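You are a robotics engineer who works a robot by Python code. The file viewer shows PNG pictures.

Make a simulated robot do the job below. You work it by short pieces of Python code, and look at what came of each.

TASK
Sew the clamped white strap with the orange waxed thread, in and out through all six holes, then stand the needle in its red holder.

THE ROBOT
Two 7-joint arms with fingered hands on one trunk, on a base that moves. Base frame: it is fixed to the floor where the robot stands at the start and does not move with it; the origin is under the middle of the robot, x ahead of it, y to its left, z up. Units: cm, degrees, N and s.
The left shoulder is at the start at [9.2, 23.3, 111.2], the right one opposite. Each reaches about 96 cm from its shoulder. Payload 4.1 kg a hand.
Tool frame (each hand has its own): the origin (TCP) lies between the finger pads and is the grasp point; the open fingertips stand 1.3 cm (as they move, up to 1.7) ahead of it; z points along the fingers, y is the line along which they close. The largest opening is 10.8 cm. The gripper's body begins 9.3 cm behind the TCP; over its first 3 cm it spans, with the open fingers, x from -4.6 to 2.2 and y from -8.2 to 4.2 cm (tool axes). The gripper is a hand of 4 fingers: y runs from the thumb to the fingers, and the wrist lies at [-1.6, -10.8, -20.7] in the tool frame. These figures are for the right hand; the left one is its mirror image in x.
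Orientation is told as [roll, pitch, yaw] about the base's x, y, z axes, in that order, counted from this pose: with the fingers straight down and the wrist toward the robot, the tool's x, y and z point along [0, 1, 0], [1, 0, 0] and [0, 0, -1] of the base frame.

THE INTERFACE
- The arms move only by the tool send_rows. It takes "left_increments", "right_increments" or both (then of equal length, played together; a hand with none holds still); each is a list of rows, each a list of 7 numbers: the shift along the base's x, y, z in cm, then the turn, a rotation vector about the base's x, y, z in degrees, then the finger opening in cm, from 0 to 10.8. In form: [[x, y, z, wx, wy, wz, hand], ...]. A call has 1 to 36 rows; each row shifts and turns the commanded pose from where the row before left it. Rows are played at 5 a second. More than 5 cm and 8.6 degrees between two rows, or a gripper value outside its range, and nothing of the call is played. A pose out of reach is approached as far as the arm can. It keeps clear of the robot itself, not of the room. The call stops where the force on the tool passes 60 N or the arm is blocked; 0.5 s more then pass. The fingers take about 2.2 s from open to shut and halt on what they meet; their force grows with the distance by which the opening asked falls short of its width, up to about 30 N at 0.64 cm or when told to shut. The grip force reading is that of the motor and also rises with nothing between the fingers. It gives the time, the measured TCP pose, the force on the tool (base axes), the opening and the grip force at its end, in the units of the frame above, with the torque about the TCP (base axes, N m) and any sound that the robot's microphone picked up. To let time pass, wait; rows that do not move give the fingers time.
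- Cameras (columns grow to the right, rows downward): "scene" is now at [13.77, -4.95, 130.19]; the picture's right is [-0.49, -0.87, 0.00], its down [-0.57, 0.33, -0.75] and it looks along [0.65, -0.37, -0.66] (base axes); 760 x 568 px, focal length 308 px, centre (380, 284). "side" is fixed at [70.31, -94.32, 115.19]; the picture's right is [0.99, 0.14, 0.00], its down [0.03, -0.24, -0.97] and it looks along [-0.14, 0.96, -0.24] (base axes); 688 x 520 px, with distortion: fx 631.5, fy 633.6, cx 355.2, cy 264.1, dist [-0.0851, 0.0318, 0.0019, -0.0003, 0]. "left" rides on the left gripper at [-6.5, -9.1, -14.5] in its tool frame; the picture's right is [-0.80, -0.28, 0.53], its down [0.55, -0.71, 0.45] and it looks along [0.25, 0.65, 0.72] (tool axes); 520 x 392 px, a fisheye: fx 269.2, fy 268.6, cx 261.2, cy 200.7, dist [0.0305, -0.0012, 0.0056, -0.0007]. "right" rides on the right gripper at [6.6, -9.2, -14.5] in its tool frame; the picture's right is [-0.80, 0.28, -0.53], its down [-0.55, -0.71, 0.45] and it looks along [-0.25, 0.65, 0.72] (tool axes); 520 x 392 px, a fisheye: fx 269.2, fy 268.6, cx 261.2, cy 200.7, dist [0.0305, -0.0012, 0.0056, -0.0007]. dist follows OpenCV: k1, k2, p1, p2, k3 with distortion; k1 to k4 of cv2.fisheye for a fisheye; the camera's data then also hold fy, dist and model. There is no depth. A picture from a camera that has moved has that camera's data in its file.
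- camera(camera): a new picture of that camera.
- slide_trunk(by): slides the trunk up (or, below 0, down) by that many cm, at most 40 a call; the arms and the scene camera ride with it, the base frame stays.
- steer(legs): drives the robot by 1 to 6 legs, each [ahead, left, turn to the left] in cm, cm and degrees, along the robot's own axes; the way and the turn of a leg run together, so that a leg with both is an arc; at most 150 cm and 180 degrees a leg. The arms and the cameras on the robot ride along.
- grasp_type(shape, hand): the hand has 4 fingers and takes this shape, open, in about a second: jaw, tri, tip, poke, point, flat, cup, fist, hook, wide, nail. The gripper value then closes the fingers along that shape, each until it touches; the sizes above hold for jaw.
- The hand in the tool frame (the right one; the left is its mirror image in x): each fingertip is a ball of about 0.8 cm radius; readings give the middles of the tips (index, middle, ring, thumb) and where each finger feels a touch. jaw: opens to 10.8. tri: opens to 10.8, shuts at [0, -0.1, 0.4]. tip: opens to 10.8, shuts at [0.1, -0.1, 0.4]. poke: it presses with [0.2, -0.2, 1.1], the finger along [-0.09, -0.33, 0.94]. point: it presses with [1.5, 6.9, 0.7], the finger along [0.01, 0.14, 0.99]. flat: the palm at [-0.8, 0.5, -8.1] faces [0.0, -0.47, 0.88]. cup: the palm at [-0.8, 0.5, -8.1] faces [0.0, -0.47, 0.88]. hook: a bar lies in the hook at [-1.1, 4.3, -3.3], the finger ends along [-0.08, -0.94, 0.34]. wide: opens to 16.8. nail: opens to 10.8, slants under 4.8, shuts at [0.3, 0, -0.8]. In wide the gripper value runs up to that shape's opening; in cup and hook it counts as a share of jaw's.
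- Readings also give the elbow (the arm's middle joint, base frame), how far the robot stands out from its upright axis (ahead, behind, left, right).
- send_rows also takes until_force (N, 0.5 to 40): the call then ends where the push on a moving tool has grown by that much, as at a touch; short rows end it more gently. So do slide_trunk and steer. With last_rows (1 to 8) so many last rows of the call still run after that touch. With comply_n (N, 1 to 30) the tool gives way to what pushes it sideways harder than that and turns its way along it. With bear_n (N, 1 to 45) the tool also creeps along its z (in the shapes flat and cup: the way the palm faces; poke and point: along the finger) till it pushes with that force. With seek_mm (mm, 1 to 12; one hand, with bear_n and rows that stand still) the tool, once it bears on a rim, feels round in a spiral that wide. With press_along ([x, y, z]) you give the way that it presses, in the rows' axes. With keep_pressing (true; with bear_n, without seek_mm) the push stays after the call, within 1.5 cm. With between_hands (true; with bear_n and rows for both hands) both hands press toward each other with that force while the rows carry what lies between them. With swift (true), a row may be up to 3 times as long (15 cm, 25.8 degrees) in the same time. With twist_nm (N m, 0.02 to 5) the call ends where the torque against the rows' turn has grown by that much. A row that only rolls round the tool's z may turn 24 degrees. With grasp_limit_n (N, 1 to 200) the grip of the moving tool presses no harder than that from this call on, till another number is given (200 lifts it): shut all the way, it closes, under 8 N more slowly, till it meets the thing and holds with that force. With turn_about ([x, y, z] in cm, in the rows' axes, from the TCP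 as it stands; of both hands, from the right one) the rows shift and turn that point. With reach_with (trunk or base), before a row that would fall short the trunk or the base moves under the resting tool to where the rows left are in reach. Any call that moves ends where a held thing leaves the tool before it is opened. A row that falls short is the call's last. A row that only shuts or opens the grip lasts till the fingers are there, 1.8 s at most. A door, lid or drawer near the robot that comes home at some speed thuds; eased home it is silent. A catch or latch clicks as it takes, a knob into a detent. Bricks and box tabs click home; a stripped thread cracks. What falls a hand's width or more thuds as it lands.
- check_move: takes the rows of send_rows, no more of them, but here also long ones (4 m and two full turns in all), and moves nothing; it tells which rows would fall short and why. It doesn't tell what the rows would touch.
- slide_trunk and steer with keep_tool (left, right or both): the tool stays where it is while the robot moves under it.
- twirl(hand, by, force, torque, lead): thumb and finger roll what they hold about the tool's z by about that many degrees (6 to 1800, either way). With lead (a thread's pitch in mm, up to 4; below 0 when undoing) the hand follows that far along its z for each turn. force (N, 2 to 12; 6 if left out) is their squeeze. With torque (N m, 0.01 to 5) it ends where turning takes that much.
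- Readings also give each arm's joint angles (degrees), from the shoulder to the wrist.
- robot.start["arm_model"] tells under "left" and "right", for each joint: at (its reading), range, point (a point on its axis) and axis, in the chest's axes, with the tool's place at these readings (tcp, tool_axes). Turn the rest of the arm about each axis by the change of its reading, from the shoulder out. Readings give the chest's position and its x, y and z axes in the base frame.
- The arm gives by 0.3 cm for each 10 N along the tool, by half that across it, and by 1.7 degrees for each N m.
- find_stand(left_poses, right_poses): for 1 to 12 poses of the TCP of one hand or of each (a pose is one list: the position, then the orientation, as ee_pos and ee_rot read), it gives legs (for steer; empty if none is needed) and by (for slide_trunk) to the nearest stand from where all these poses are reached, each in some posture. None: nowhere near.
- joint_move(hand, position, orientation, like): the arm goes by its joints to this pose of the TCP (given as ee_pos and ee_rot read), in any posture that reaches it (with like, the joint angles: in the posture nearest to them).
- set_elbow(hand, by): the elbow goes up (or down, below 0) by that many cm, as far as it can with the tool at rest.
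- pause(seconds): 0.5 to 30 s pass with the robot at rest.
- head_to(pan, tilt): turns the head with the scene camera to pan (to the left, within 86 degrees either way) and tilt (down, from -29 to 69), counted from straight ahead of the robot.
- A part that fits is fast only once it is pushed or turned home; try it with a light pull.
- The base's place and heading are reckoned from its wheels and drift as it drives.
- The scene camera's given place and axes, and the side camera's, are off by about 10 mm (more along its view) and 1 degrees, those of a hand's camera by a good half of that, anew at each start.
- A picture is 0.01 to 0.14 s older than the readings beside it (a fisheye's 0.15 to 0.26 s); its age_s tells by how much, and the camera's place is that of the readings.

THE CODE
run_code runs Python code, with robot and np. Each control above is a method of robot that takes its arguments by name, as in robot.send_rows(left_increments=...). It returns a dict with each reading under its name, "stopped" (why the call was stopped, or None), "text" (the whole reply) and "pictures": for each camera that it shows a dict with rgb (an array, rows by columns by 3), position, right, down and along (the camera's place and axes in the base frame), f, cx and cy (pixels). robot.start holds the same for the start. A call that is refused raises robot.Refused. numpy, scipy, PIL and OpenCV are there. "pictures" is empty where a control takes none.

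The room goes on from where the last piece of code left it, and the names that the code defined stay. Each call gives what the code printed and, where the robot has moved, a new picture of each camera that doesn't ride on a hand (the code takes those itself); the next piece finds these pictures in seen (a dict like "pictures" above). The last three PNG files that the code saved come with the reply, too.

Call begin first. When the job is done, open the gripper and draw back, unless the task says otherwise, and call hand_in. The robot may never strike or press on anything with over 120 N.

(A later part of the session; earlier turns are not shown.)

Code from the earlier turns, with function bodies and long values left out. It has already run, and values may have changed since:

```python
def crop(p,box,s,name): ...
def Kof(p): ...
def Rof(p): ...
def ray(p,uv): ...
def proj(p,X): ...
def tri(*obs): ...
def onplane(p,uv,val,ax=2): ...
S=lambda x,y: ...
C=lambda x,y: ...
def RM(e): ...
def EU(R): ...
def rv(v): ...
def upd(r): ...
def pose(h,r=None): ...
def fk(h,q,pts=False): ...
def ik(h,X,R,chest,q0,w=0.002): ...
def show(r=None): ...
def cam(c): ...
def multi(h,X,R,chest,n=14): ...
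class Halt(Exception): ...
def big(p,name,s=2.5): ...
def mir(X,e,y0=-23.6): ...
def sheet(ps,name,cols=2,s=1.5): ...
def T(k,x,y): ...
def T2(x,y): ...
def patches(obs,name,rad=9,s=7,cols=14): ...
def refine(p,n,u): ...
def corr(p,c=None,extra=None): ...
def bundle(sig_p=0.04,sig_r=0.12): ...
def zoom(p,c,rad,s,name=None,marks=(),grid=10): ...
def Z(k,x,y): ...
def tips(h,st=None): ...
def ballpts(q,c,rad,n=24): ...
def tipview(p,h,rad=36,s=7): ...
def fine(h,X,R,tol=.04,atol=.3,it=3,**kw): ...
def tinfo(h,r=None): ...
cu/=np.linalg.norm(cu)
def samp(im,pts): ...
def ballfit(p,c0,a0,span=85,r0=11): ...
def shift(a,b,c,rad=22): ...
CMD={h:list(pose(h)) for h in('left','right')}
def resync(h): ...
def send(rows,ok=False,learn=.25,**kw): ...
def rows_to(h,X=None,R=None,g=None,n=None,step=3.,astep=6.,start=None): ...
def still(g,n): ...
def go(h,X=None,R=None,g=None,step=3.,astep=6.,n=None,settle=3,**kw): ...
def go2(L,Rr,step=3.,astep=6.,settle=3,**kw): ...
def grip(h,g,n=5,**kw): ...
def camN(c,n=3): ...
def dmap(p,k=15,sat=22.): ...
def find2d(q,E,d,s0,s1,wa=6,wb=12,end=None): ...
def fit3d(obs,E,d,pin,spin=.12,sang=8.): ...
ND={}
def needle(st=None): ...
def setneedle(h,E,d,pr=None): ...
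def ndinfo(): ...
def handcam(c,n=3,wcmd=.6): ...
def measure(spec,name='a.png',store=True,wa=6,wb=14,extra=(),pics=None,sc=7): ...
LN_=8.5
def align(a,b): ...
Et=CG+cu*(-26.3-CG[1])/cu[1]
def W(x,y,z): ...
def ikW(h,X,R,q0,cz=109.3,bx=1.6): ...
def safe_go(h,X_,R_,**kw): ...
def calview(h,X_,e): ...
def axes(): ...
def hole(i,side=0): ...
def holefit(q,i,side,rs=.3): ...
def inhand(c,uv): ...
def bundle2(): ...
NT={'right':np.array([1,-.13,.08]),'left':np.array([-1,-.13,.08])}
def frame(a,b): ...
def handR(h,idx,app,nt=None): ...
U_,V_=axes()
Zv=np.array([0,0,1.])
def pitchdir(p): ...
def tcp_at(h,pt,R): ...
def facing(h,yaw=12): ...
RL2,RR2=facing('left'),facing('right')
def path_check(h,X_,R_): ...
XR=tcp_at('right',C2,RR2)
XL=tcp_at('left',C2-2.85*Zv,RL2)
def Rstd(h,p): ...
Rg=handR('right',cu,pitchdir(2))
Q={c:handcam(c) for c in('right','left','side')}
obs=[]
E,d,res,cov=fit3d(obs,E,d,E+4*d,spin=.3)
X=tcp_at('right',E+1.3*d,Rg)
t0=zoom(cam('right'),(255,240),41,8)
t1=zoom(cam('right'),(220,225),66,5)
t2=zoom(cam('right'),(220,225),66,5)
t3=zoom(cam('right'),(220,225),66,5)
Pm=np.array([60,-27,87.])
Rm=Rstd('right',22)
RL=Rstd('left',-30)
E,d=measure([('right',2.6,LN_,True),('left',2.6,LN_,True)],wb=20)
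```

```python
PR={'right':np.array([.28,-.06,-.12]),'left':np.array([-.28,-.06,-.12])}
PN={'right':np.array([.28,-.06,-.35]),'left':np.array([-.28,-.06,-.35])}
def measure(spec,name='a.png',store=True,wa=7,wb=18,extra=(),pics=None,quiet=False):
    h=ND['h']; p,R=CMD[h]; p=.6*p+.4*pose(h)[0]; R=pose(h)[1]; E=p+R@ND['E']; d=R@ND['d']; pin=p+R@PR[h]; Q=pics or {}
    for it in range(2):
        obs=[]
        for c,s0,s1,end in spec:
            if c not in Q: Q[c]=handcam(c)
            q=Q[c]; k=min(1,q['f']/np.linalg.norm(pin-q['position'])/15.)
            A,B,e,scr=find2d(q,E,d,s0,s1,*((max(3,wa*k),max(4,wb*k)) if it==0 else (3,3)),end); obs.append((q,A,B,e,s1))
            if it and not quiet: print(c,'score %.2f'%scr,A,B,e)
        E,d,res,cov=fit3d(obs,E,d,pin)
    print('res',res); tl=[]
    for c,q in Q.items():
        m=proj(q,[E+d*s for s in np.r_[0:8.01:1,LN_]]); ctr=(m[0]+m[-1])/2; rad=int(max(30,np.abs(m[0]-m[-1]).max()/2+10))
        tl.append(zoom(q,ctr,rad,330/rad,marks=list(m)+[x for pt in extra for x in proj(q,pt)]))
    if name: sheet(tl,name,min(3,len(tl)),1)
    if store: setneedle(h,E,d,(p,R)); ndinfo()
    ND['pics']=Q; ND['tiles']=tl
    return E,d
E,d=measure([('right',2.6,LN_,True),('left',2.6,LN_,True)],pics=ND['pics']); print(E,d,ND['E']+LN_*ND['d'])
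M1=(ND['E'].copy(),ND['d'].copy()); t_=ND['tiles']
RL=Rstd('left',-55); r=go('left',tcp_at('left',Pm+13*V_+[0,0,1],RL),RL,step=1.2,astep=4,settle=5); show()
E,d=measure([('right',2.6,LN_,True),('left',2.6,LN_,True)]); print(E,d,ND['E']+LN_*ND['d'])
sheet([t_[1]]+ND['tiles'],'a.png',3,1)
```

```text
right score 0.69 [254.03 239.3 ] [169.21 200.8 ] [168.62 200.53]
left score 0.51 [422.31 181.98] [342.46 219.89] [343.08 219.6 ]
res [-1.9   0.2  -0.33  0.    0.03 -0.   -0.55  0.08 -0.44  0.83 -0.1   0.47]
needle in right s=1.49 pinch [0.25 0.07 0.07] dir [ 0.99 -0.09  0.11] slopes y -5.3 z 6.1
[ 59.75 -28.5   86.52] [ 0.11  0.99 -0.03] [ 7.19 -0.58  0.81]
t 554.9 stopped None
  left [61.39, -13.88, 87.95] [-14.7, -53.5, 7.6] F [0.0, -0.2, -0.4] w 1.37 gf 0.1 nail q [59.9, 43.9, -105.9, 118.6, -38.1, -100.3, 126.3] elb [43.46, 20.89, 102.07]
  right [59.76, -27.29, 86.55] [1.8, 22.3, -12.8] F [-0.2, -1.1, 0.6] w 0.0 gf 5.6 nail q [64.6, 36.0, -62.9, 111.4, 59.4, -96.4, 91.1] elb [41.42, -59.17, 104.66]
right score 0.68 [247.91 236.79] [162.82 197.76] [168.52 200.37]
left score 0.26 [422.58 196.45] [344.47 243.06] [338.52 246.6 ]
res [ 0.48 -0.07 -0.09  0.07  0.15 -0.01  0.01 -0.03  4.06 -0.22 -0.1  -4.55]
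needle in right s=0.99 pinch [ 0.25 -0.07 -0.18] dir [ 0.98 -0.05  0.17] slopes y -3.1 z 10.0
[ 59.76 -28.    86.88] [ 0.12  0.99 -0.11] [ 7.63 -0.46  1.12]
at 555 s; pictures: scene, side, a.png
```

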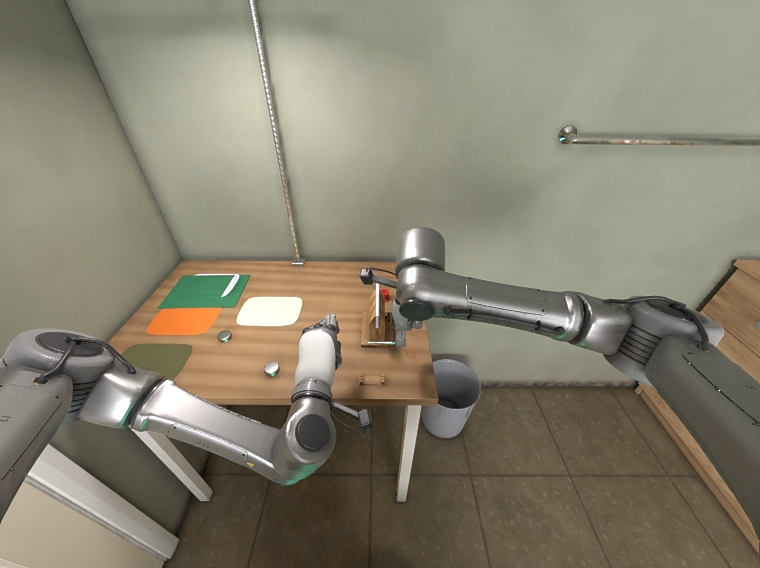

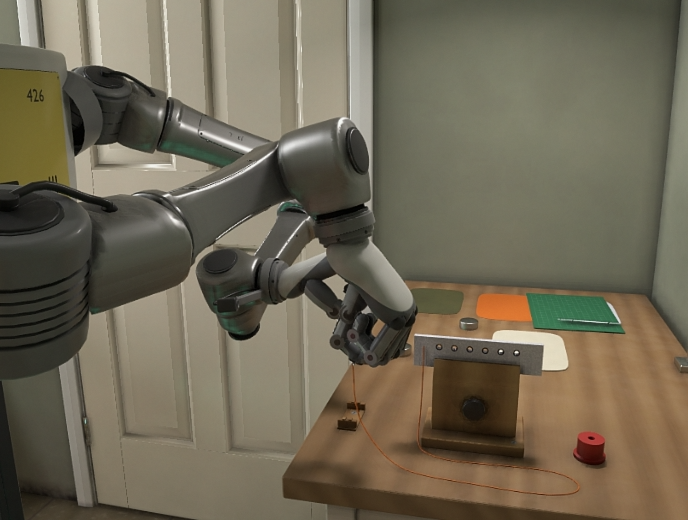

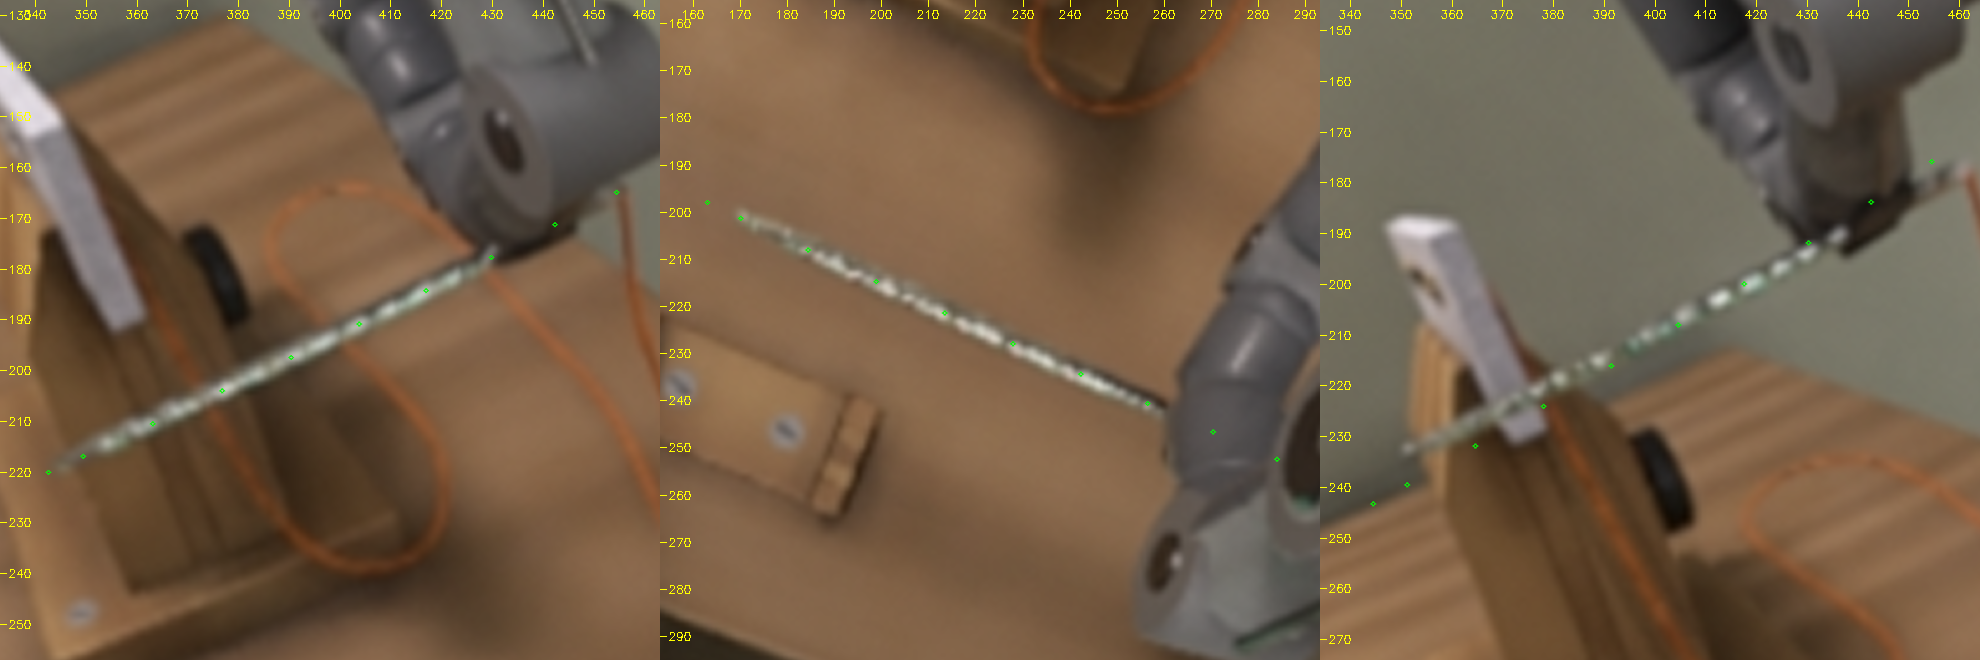

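```python
Q2=ND['pics']; ND['E'],ND['d']=M1[0].copy(),M1[1].copy()
p,R=CMD['right']; p=.6*p+.4*pose('right')[0]; R=pose('right')[1]; E=p+R@ND['E']; d=R@ND['d']
print(proj(Q2['left'],[E+LN_*d,E+2.3*d,E]))
obs=[(Q2['right'],np.array([254.03,239.3]),np.array([169.21,200.8]),np.array([168.6,200.5]),LN_),(Q2['left'],np.array([436.1,190.4]),np.array([350.2,232.9]),np.array([350.2,232.9]),LN_)]
E2,d2,res,cov=fit3d(obs,E,d,p+R@PR['right'],spin=.3); setneedle('right',E2,d2,(p,R)); ndinfo(); print(res, ND['E']+LN_*ND['d'], M1[0]+LN_*M1[1])
t=tips('right'); q=Q2['left']
m=np.vstack([ballpts(q,t[0],.75,14),ballpts(q,t[1],.82,14),proj(q,[p+R@np.array([x,0,.1]) for x in(-.3,.3,.9)])])
zoom(q,(438,180),35,10,'a.png',marks=m);
```

```text
[[348.94 236.2 ]
 [433.72 193.45]
 [462.32 177.64]]
needle in right s=1.55 pinch [ 0.26  0.04 -0.02] dir [ 0.99 -0.1   0.1 ] slopes y -5.8 z 5.7
[-0.44  0.04 -0.17 -0.06 -0.06  0.1  -0.04  0.02 -0.99  0.07  0.03  1.08] [ 7.14 -0.66  0.66] [ 7.19 -0.58  0.81]
at 555 s; pictures: a.png
```

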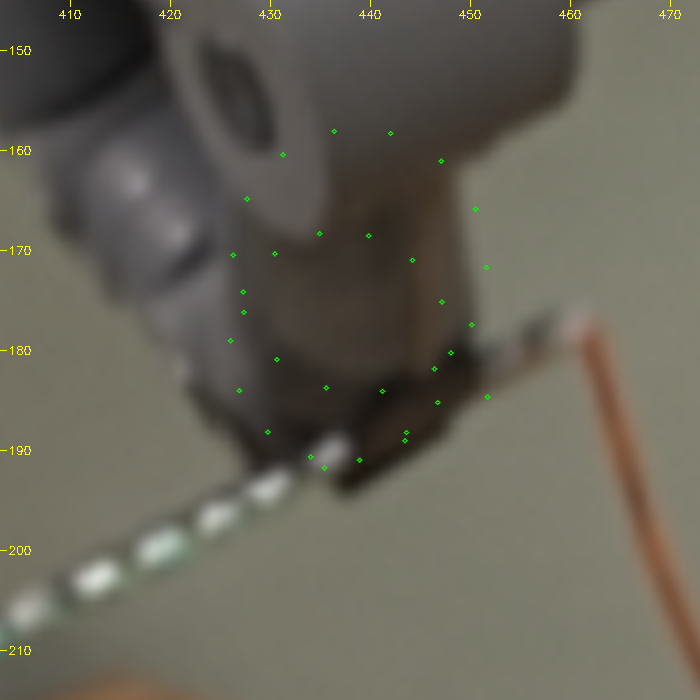

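```python
tip_t=np.array([7.16,-.62,.73]); pin_t=np.array([.26,.03,-.02]); dd=(tip_t-pin_t)/np.linalg.norm(tip_t-pin_t); ND.update(E=tip_t-LN_*dd,d=dd); ndinfo()
def holdpose(pt,s,dw,app):
    """pose of the holding hand that puts needle coordinate s at pt with the needle along dw"""
    h=ND['h']; sg=np.sign(ND['d'][0]*NT[h][0]); R=handR(h,sg*np.array(dw),app,sg*ND['d'])
    return np.array(pt)-R@(ND['E']+s*ND['d']),R
X,R=holdpose([60.5,-25.5,87.4],LN_,V_,pitchdir(12)); r=go('right',X,R,step=1.2,astep=3,settle=0)
X,R=holdpose(hole(0,-1)-2*V_,LN_,V_,pitchdir(12)); r=go('right',X,R,step=1.2,settle=0)
X,R=holdpose(hole(0,-1)-.7*V_,LN_,V_,pitchdir(12)); r=go('right',X,R,step=.4,settle=4); tinfo('right')
RL=Rstd('left',-45); r=go('left',tcp_at('left',[64,-14,91],RL),RL,step=1.2,astep=4,settle=0); r=go('left',tcp_at('left',hole(0)+3.6*V_+[-2,0,2.5],RL),RL,step=1,settle=5); show()
def look(pts,cams=('right','left'),rad=33,s=10,ctr=None,name='a.png',Q=None):
    Q=Q or {c:handcam(c) for c in cams}; tl=[]
    for c,q in Q.items(): tl.append(zoom(q,proj(q,pts[0] if ctr is None else ctr)[0],rad,s,marks=proj(q,pts)))
    if name: sheet(tl,name,min(3,len(tl)),1)
    ND['tiles']=tl; return Q
def strap_pts(side): return [hole(i,side) for i in range(6)]
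E,d=needle(); Q=look([E+LN_*d,E+7*d,E+5.5*d]+strap_pts(-1),('right','left','side'))
```

```text
needle in right s=1.52 pinch [ 0.25  0.03 -0.02] dir [ 0.99 -0.09  0.11] slopes y -5.4 z 6.2
right [68.52, -31.19, 87.35] gf 5.4 w 0.0 tips [ 0.44  0.36 -0.7 ] [ 0.3  -0.66 -0.89] touch [[0.19, 0.0, -0.39], None, None, None] F [0.1, -0.14, -0.52]
t 564.7 stopped None
  left [68.03, -19.08, 89.69] [-11.8, -44.2, 5.6] F [0.3, 0.2, -0.9] w 1.37 gf 0.1 nail q [67.1, 39.8, -98.9, 113.4, -18.9, -91.1, 123.3] elb [46.36, 16.99, 105.54]
  right [68.52, -31.21, 87.4] [5.3, 12.5, -10.3] F [-0.1, 0.2, -0.3] w 0.0 gf 5.3 nail q [64.5, 38.5, -62.7, 102.4, 51.1, -85.2, 81.2] elb [41.03, -60.69, 105.39]
at 565 s; pictures: scene, side, a.png
```

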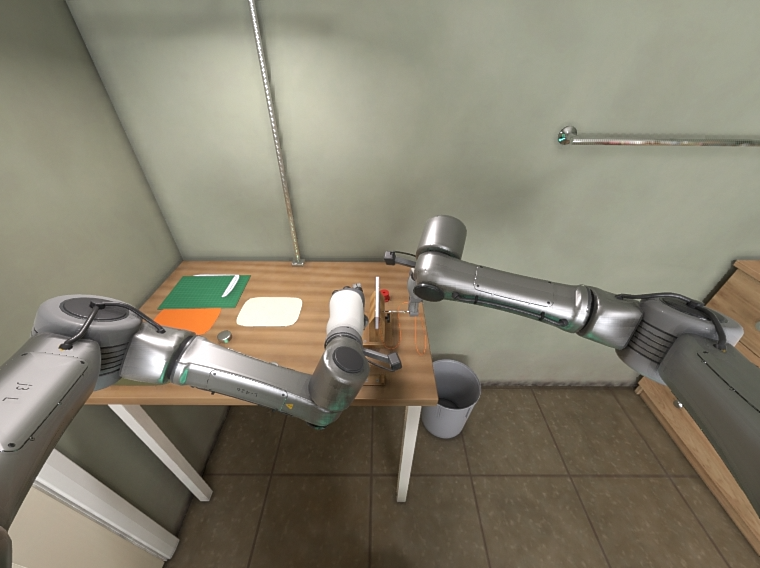

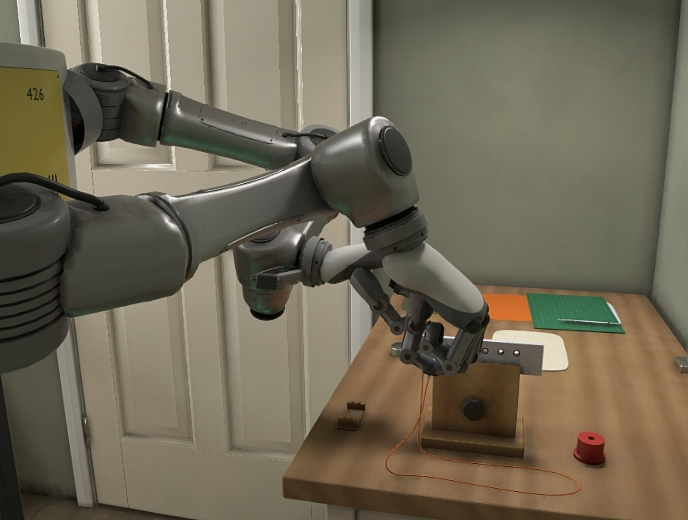

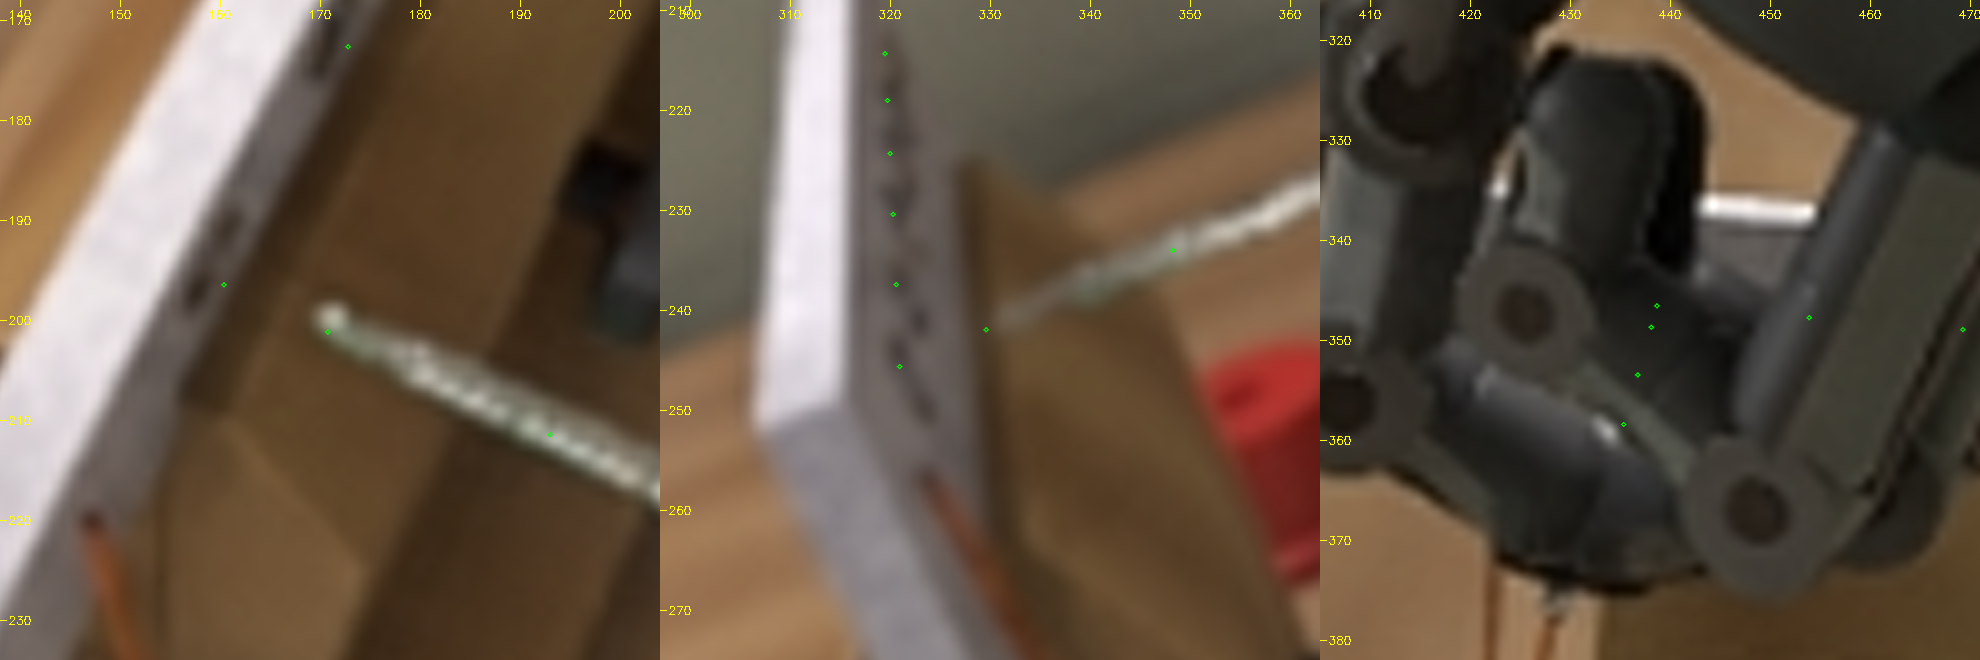

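```python
def relerr(Q,hp,tp):
    """hp,tp: {cam:pixel} of hole mouth and needle tip. returns tip minus hole along (U,V,Z)"""
    H,e1=tri(*[(Q[c],hp[c]) for c in hp]); T_,e2=tri(*[(Q[c],tp[c]) for c in tp]); dlt=T_-H
    print('hole',H,e1,'tip',T_,e2,'tip-hole UVZ',np.array([dlt@U_,dlt@V_,dlt[2]])); return np.array([dlt@U_,dlt@V_,dlt[2]])
e=relerr(Q,{'right':(159.3,194.0),'left':(322.3,247.2)},{'right':(169.7,199.9),'left':(330,242.3)}); print(hole(0,-1))
def nudge(h,du=0,dv=0,dz=0,step=.15,settle=4,**kw): return go(h,CMD[h][0]+du*U_+dv*V_+dz*Zv,None,step=step,settle=settle,**kw)
r=nudge('right',-e[0],-e[1]-.2,-e[2]); tinfo('right')
E,d=needle(); Q=look([E+LN_*d,E+7*d]+strap_pts(-1),rad=22,s=15)
```

```text
hole [ 69.44 -23.23  87.17] [0.09 0.09] tip [ 69.26 -23.95  87.34] [0.05 0.05] tip-hole UVZ [-0.12 -0.73  0.17]
[ 69.23 -23.29  87.41]
right [68.54, -30.77, 87.1] gf 4.9 w 0.0 tips [ 0.44  0.36 -0.7 ] [ 0.3  -0.66 -0.89] touch [[0.17, -0.05, -0.47], None, None, None] F [0.04, -0.02, -0.02]
at 566 s; pictures: scene, side, a.png
```

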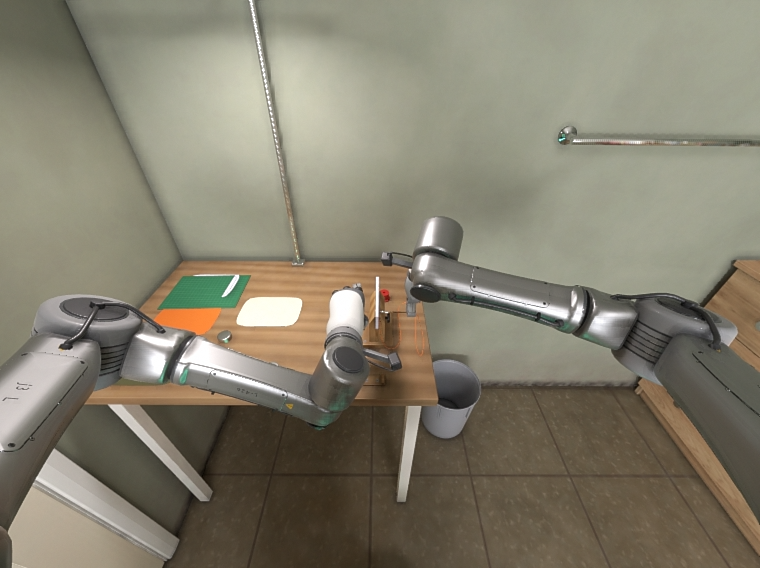

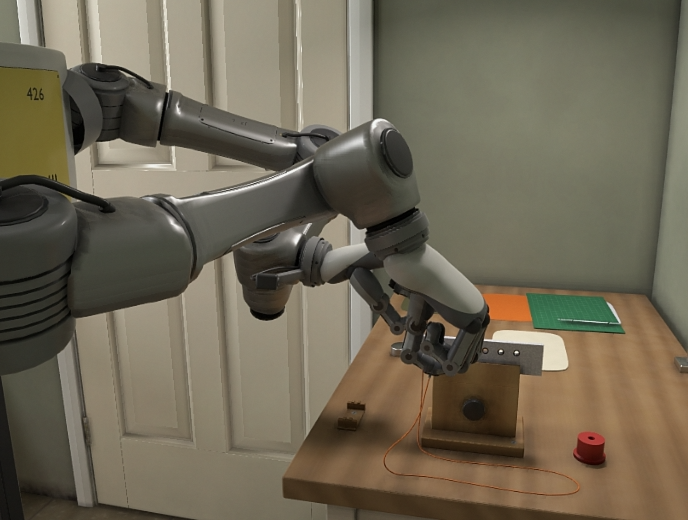

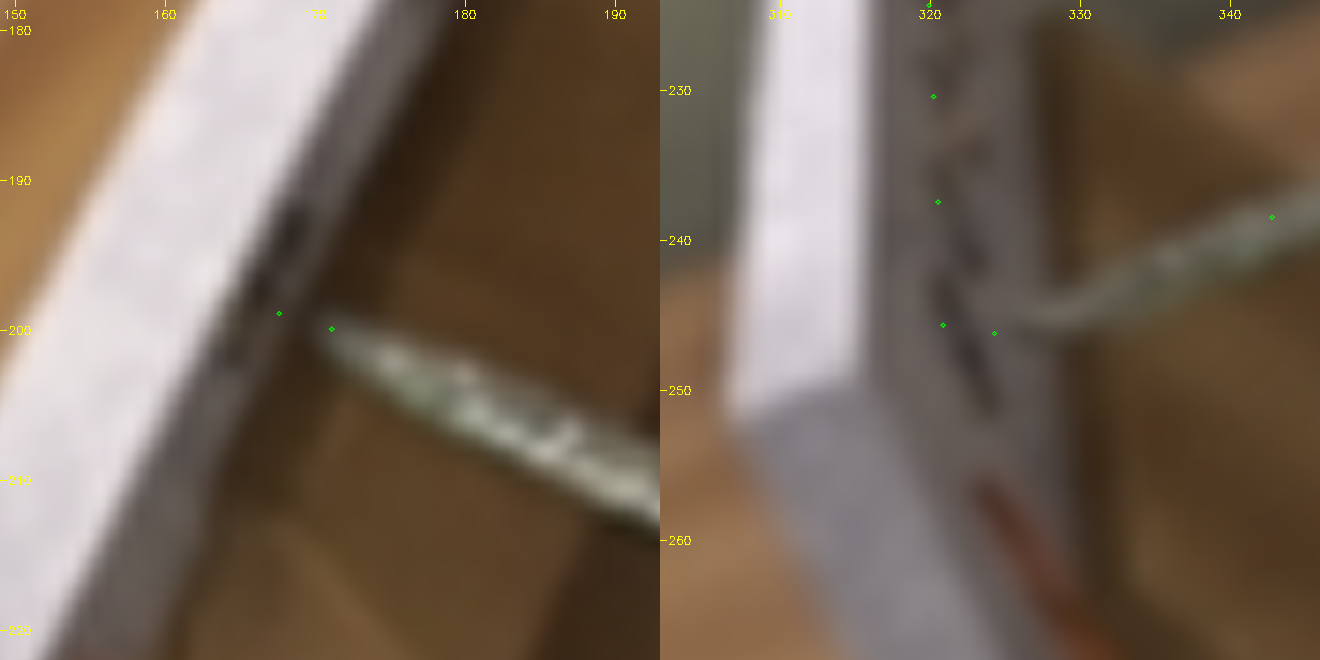

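```python
RL=Rstd('left',-48); r=go('left',tcp_at('left',hole(0)+8*V_+[0,0,.5],RL),RL,step=1.2)
def push_in(h,sg,steps=(.25,.2,.2,.2,.25,.3),lim=.7):
    r=grip(h,0,5); F0=np.array(r[h+'_mean force']); tot=0
    for s in steps:
        r=nudge(h,0,sg*s,0,step=.13,settle=5); F=np.array(r[h+'_mean force'])-F0; tot+=s
        Fl=np.array([F@U_,F@V_,F[2]]); print('in %.2f'%tot,'F UVZ',Fl)
        if np.linalg.norm(Fl)>lim: print('RESISTANCE'); return False
    return True
ok=push_in('right',1)
E,d=needle(); Q=look([E+LN_*d,E+7*d,E+5*d,hole(0,-1),hole(0,1)],rad=33,s=10)
```

```text
in 0.25 F UVZ [-0.18  0.19 -0.06]
in 0.45 F UVZ [0.38 0.22 0.09]
in 0.65 F UVZ [0.18 0.14 0.1 ]
in 0.85 F UVZ [-0.01  0.02  0.07]
in 1.10 F UVZ [ 0.22 -0.    0.02]
in 1.40 F UVZ [ 0.5  -0.11  0.01]
at 578 s; pictures: scene, side, a.png
```

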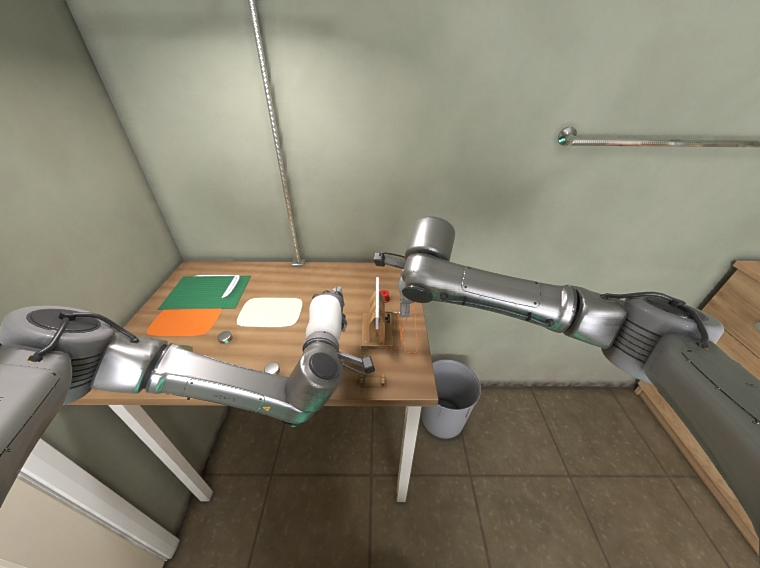

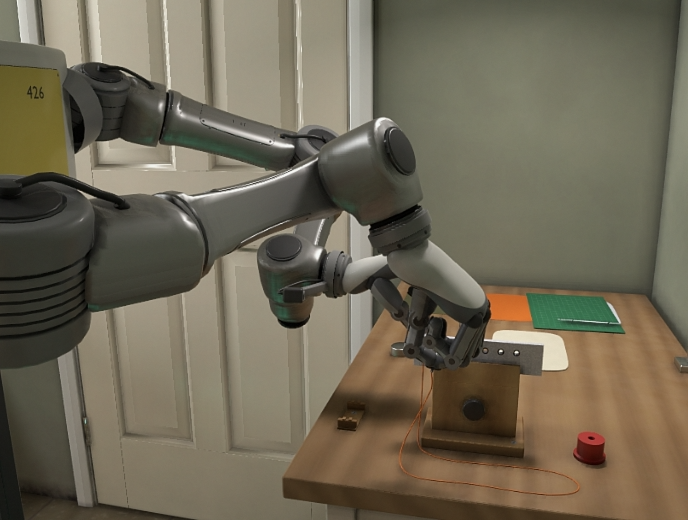

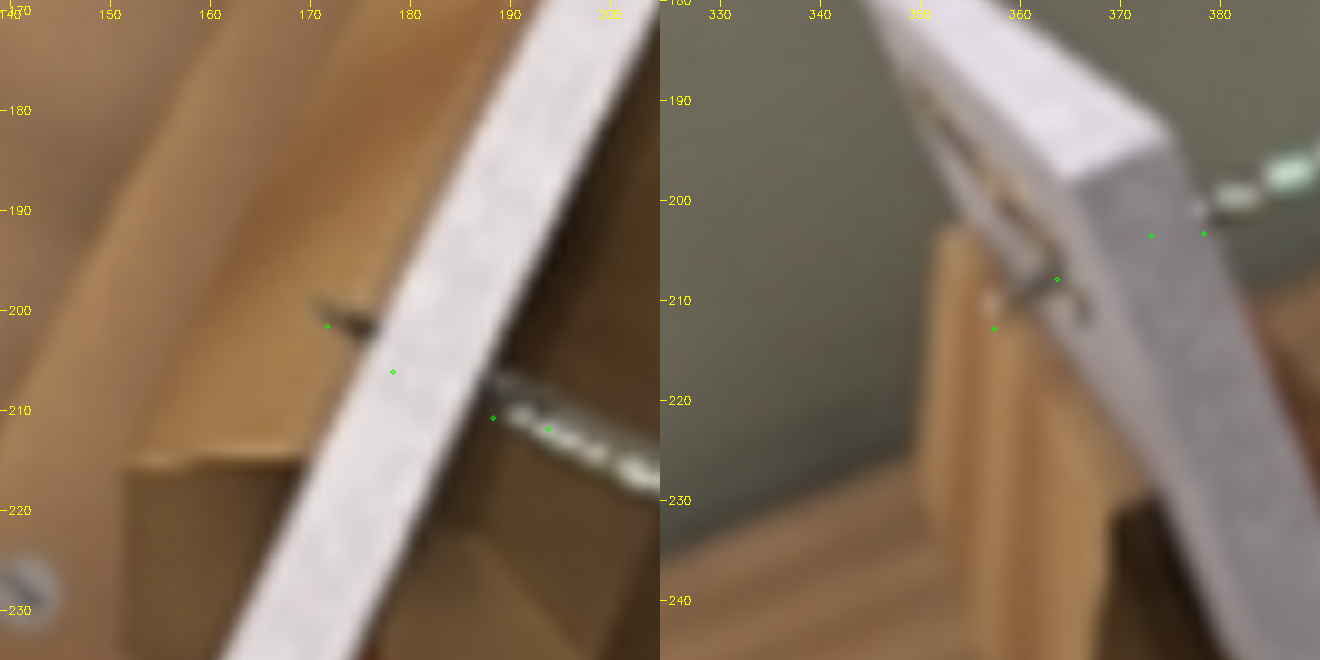

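```python
r=nudge('right',0,3.55,0,step=.3,settle=5,until_force=3); tinfo('right')
E,d=measure([('right',5.2,LN_,True),('left',5.4,LN_,True),('right',2.6,3.4,False)][:2],wa=4,wb=5,extra=[hole(0,1)],store=False); print(E,d,needle())
```

```text
right [69.15, -25.7, 87.19] gf 4.7 w 0.0 tips [ 0.44  0.36 -0.7 ] [ 0.3  -0.66 -0.89] touch [[0.2, 0.0, -0.39], None, None, None] F [-0.17, 0.0, -0.09]
right score 0.55 [218.68 222.74] [169.73 199.39] [169.26 199.17]
left score 0.30 [349.97 214.69] [305.53 231.64] [306.13 231.41]
res [-0.88  0.04  0.73 -0.07 -0.07  0.01  0.39 -0.17 -0.38  0.51 -0.29  0.42]
[ 68.94 -27.02  87.17] [0.08 1.   0.04] (array([ 69.06, -27.05,  87.21]), array([0.08, 1.  , 0.  ]))
at 582 s; pictures: scene, side, a.png
```

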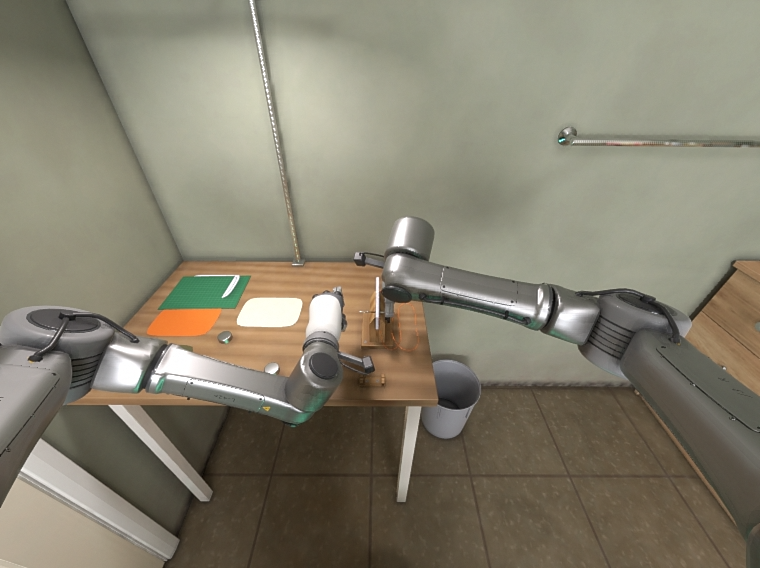

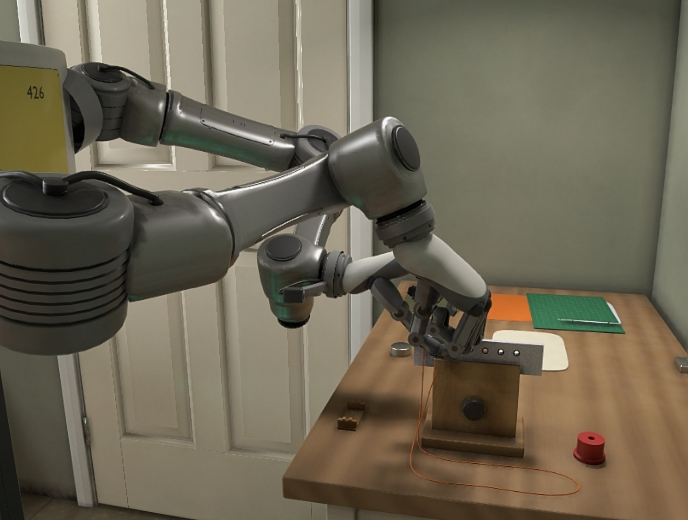

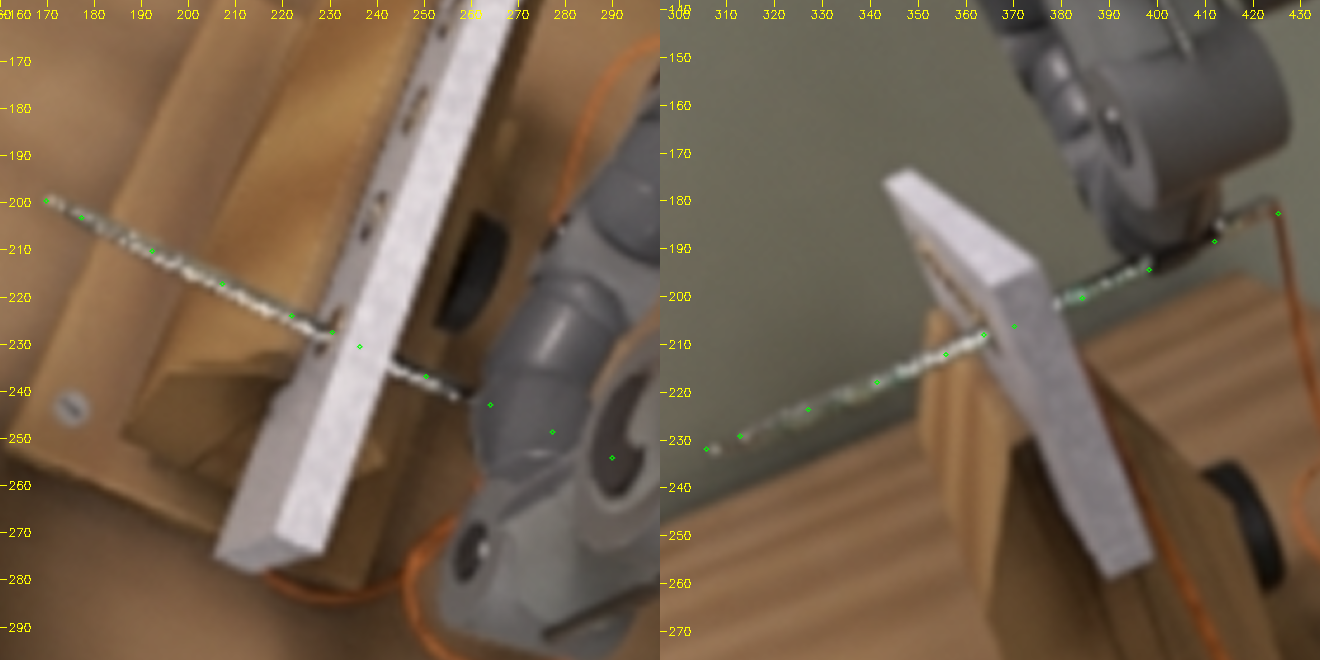

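```python
NT={'right':np.array([1,-.10,.10]),'left':np.array([-1,-.10,.10])}
d=np.array([.08,1,.025]); d/=np.linalg.norm(d); Pg=E+7.0*np.array([.08,.996,.04]); E=Pg-7*d
RL=handR('left',-d,pitchdir(-48))
r=go('left',tcp_at('left',Pg+3*d,RL),RL,step=.8); r=go('left',tcp_at('left',Pg,RL),RL,step=.4,settle=5,until_force=2.5); tinfo('left')
p,R=CMD['left']; Q=look([Pg,Pg-1.5*d,Pg+1.5*d,p+R@np.array([-.28,1.37,-.75]),p+R@np.array([-.08,-1.5,-.9])],rad=41,s=8)
```

```text
left [69.98, -19.84, 87.2] gf 0.1 w 1.37 tips [-0.28  1.39 -0.83] [-0.11 -1.47 -0.87] touch None F [-0.4, -0.06, -0.27]
at 586 s; pictures: scene, side, a.png
```

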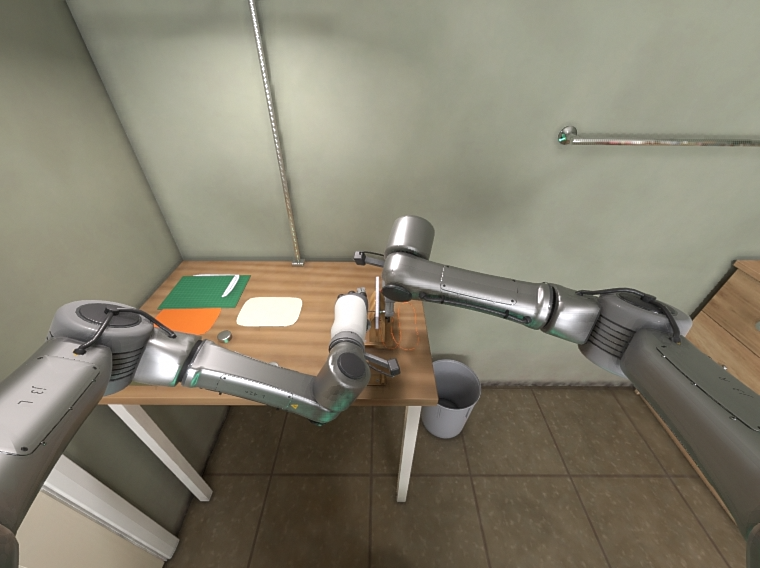

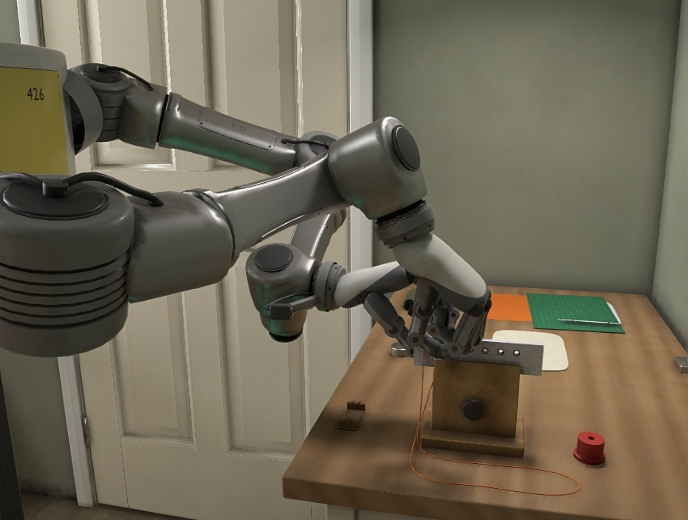

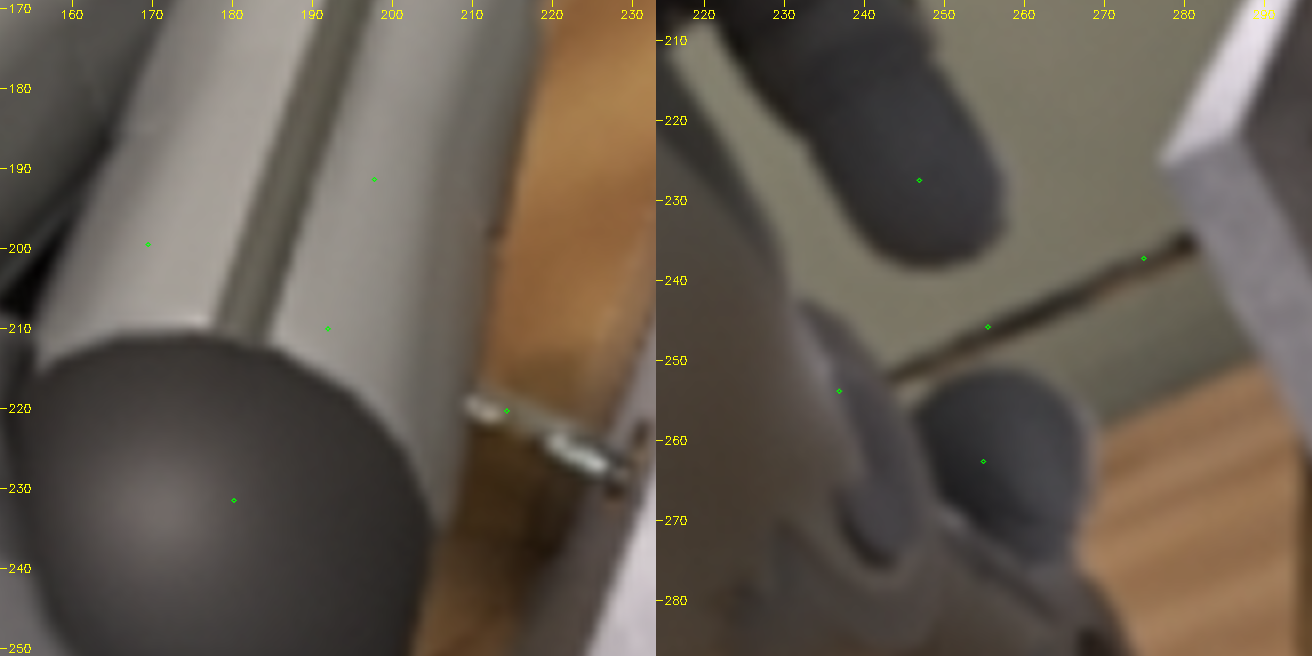

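```python
r=grip('left',0,7,grasp_limit_n=8); tinfo('left'); tinfo('right')
Q=look([Pg,Pg-1.5*d,Pg-3*d,Pg-5*d],rad=41,s=8)
```

```text
left [69.97, -19.84, 87.21] gf 8.1 w 0.0 tips [-0.28  0.45 -0.73] [-0.3  -0.62 -0.86] touch [[-0.19, 0.08, -0.32], None, None, [0.04, 0.0, -0.17]] F [0.0, -0.13, 0.31]
right [69.15, -25.72, 87.18] gf 4.6 w 0.0 tips [ 0.44  0.36 -0.7 ] [ 0.3  -0.66 -0.89] touch [[0.13, -0.01, -0.43], None, None, None] F [0.11, -0.15, -0.11]
at 588 s; pictures: scene, side, a.png
```

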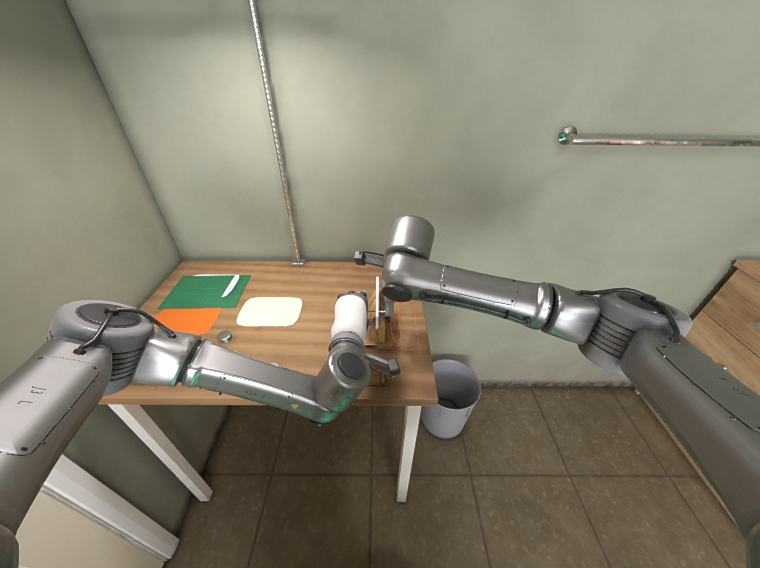

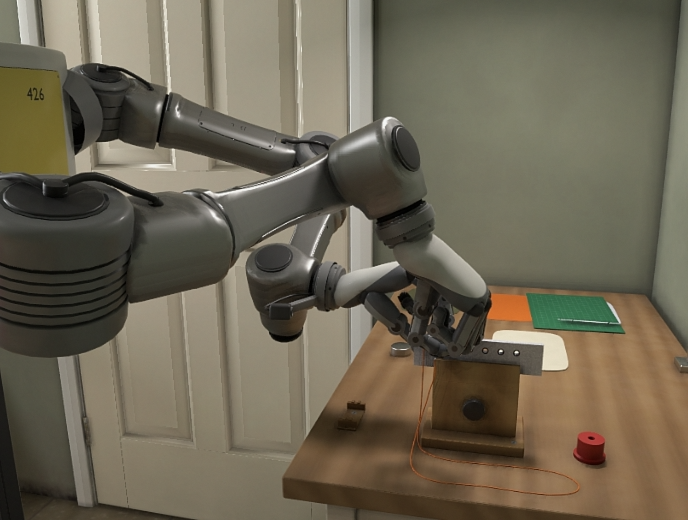

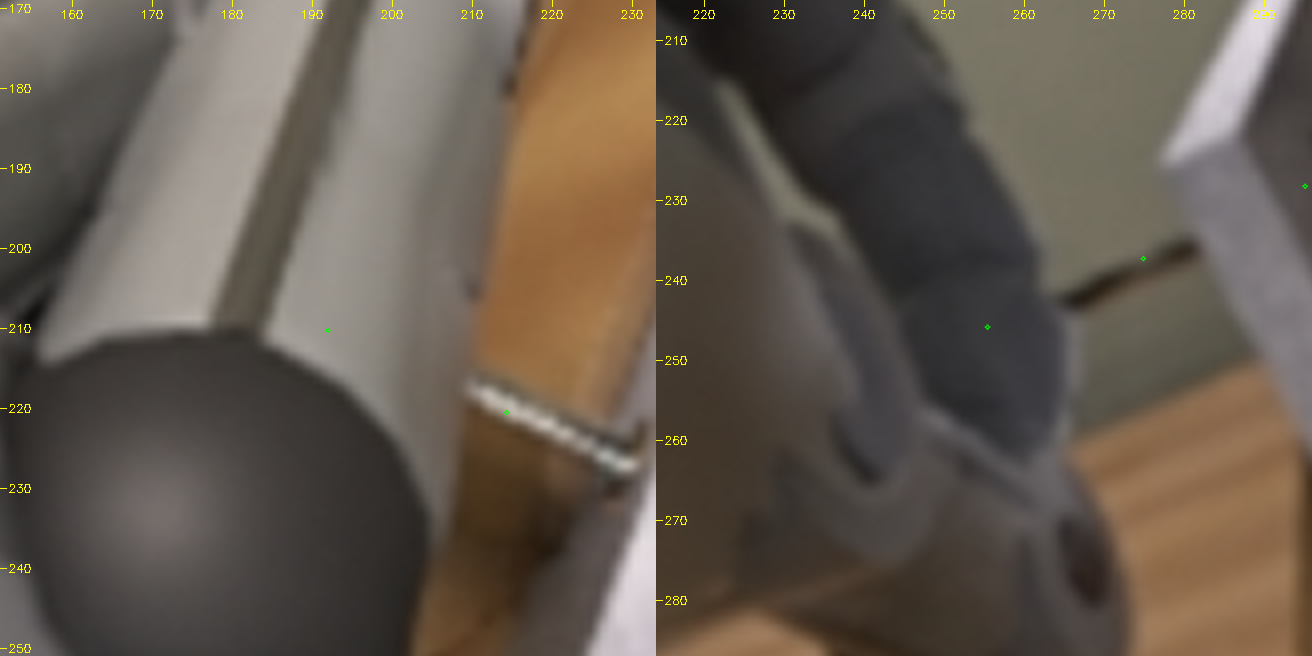

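```python
def release(h,back=2.2):
    grip(h,.7,2); grip(h,1.3,3); p,R=CMD[h]; return go(h,p-back*R[:,2],R,step=.8,settle=0)
def took(h,E,d):
    p,R=CMD[h]; E=E+R@(PR[h]-PN[h]); setneedle(h,E,d); ndinfo()
release('right'); took('left',E,d)
p,R=CMD['right']; r=go('right',p-7*V_+[0,0,2],R,step=1.5,settle=0)
p,R=CMD['left']; r=go('left',p-.2*R[:,2],R,n=1); tinfo('left'); t0=zoom(cam('left'),(305,225),55,6)
for s in (1.5,1.5,1,1,2):
    r=nudge('left',0,s,0,step=.4,settle=4,until_force=2.5); tinfo('left')
a=cam('left'); sheet([t0,zoom(a,(325,215),82,4),zoom(cam('side'),(450,400),110,3)],'a.png',3,1)
```

```text
needle in left s=7.02 pinch [-0.26 -0.08 -0.16] dir [ 0.99  0.1  -0.1 ] slopes y 5.7 z -5.7
left [69.79, -19.81, 87.34] gf 7.9 w 0.0 tips [-0.28  0.45 -0.73] [-0.3  -0.62 -0.86] touch [[-0.11, 0.14, -0.16], None, None, [-0.2, 0.0, -0.26]] F [-0.17, 0.08, -0.25]
left [69.79, -18.31, 87.31] gf 8.0 w 0.0 tips [-0.28  0.45 -0.73] [-0.3  -0.62 -0.86] touch [[-0.08, 0.09, -0.14], None, None, [-0.12, 0.11, -0.18]] F [-0.14, -0.11, 0.28]
left [69.86, -16.71, 87.29] gf 7.9 w 0.0 tips [-0.28  0.45 -0.73] [-0.3  -0.45 -0.91] touch [[-0.04, 0.18, -0.16], None, None, [0.0, 0.01, -0.17]] F [-0.17, -0.44, 0.31]
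left [70.1, -15.96, 87.27] gf 7.8 w 0.0 tips [-0.43  0.42 -0.82] [-0.3  -0.45 -0.91] touch [[-0.23, 0.15, -0.2], None, None, [0.05, 0.07, -0.12]] F [-0.32, -0.13, 0.37]
left [70.18, -14.86, 87.28] gf 8.4 w 0.0 tips [-0.43  0.42 -0.82] [-0.3  -0.45 -0.91] touch [[-0.2, 0.13, -0.26], None, None, [-0.34, 0.02, -0.24]] F [0.06, 0.1, -0.18]
left [70.32, -12.94, 87.35] gf 8.5 w 0.0 tips [-0.43  0.42 -0.82] [-0.3  -0.45 -0.91] touch [[-0.18, 0.1, -0.25], None, None, [-0.3, 0.04, -0.22]] F [0.05, 0.01, 0.28]
at 606 s; pictures: scene, side, a.png
```

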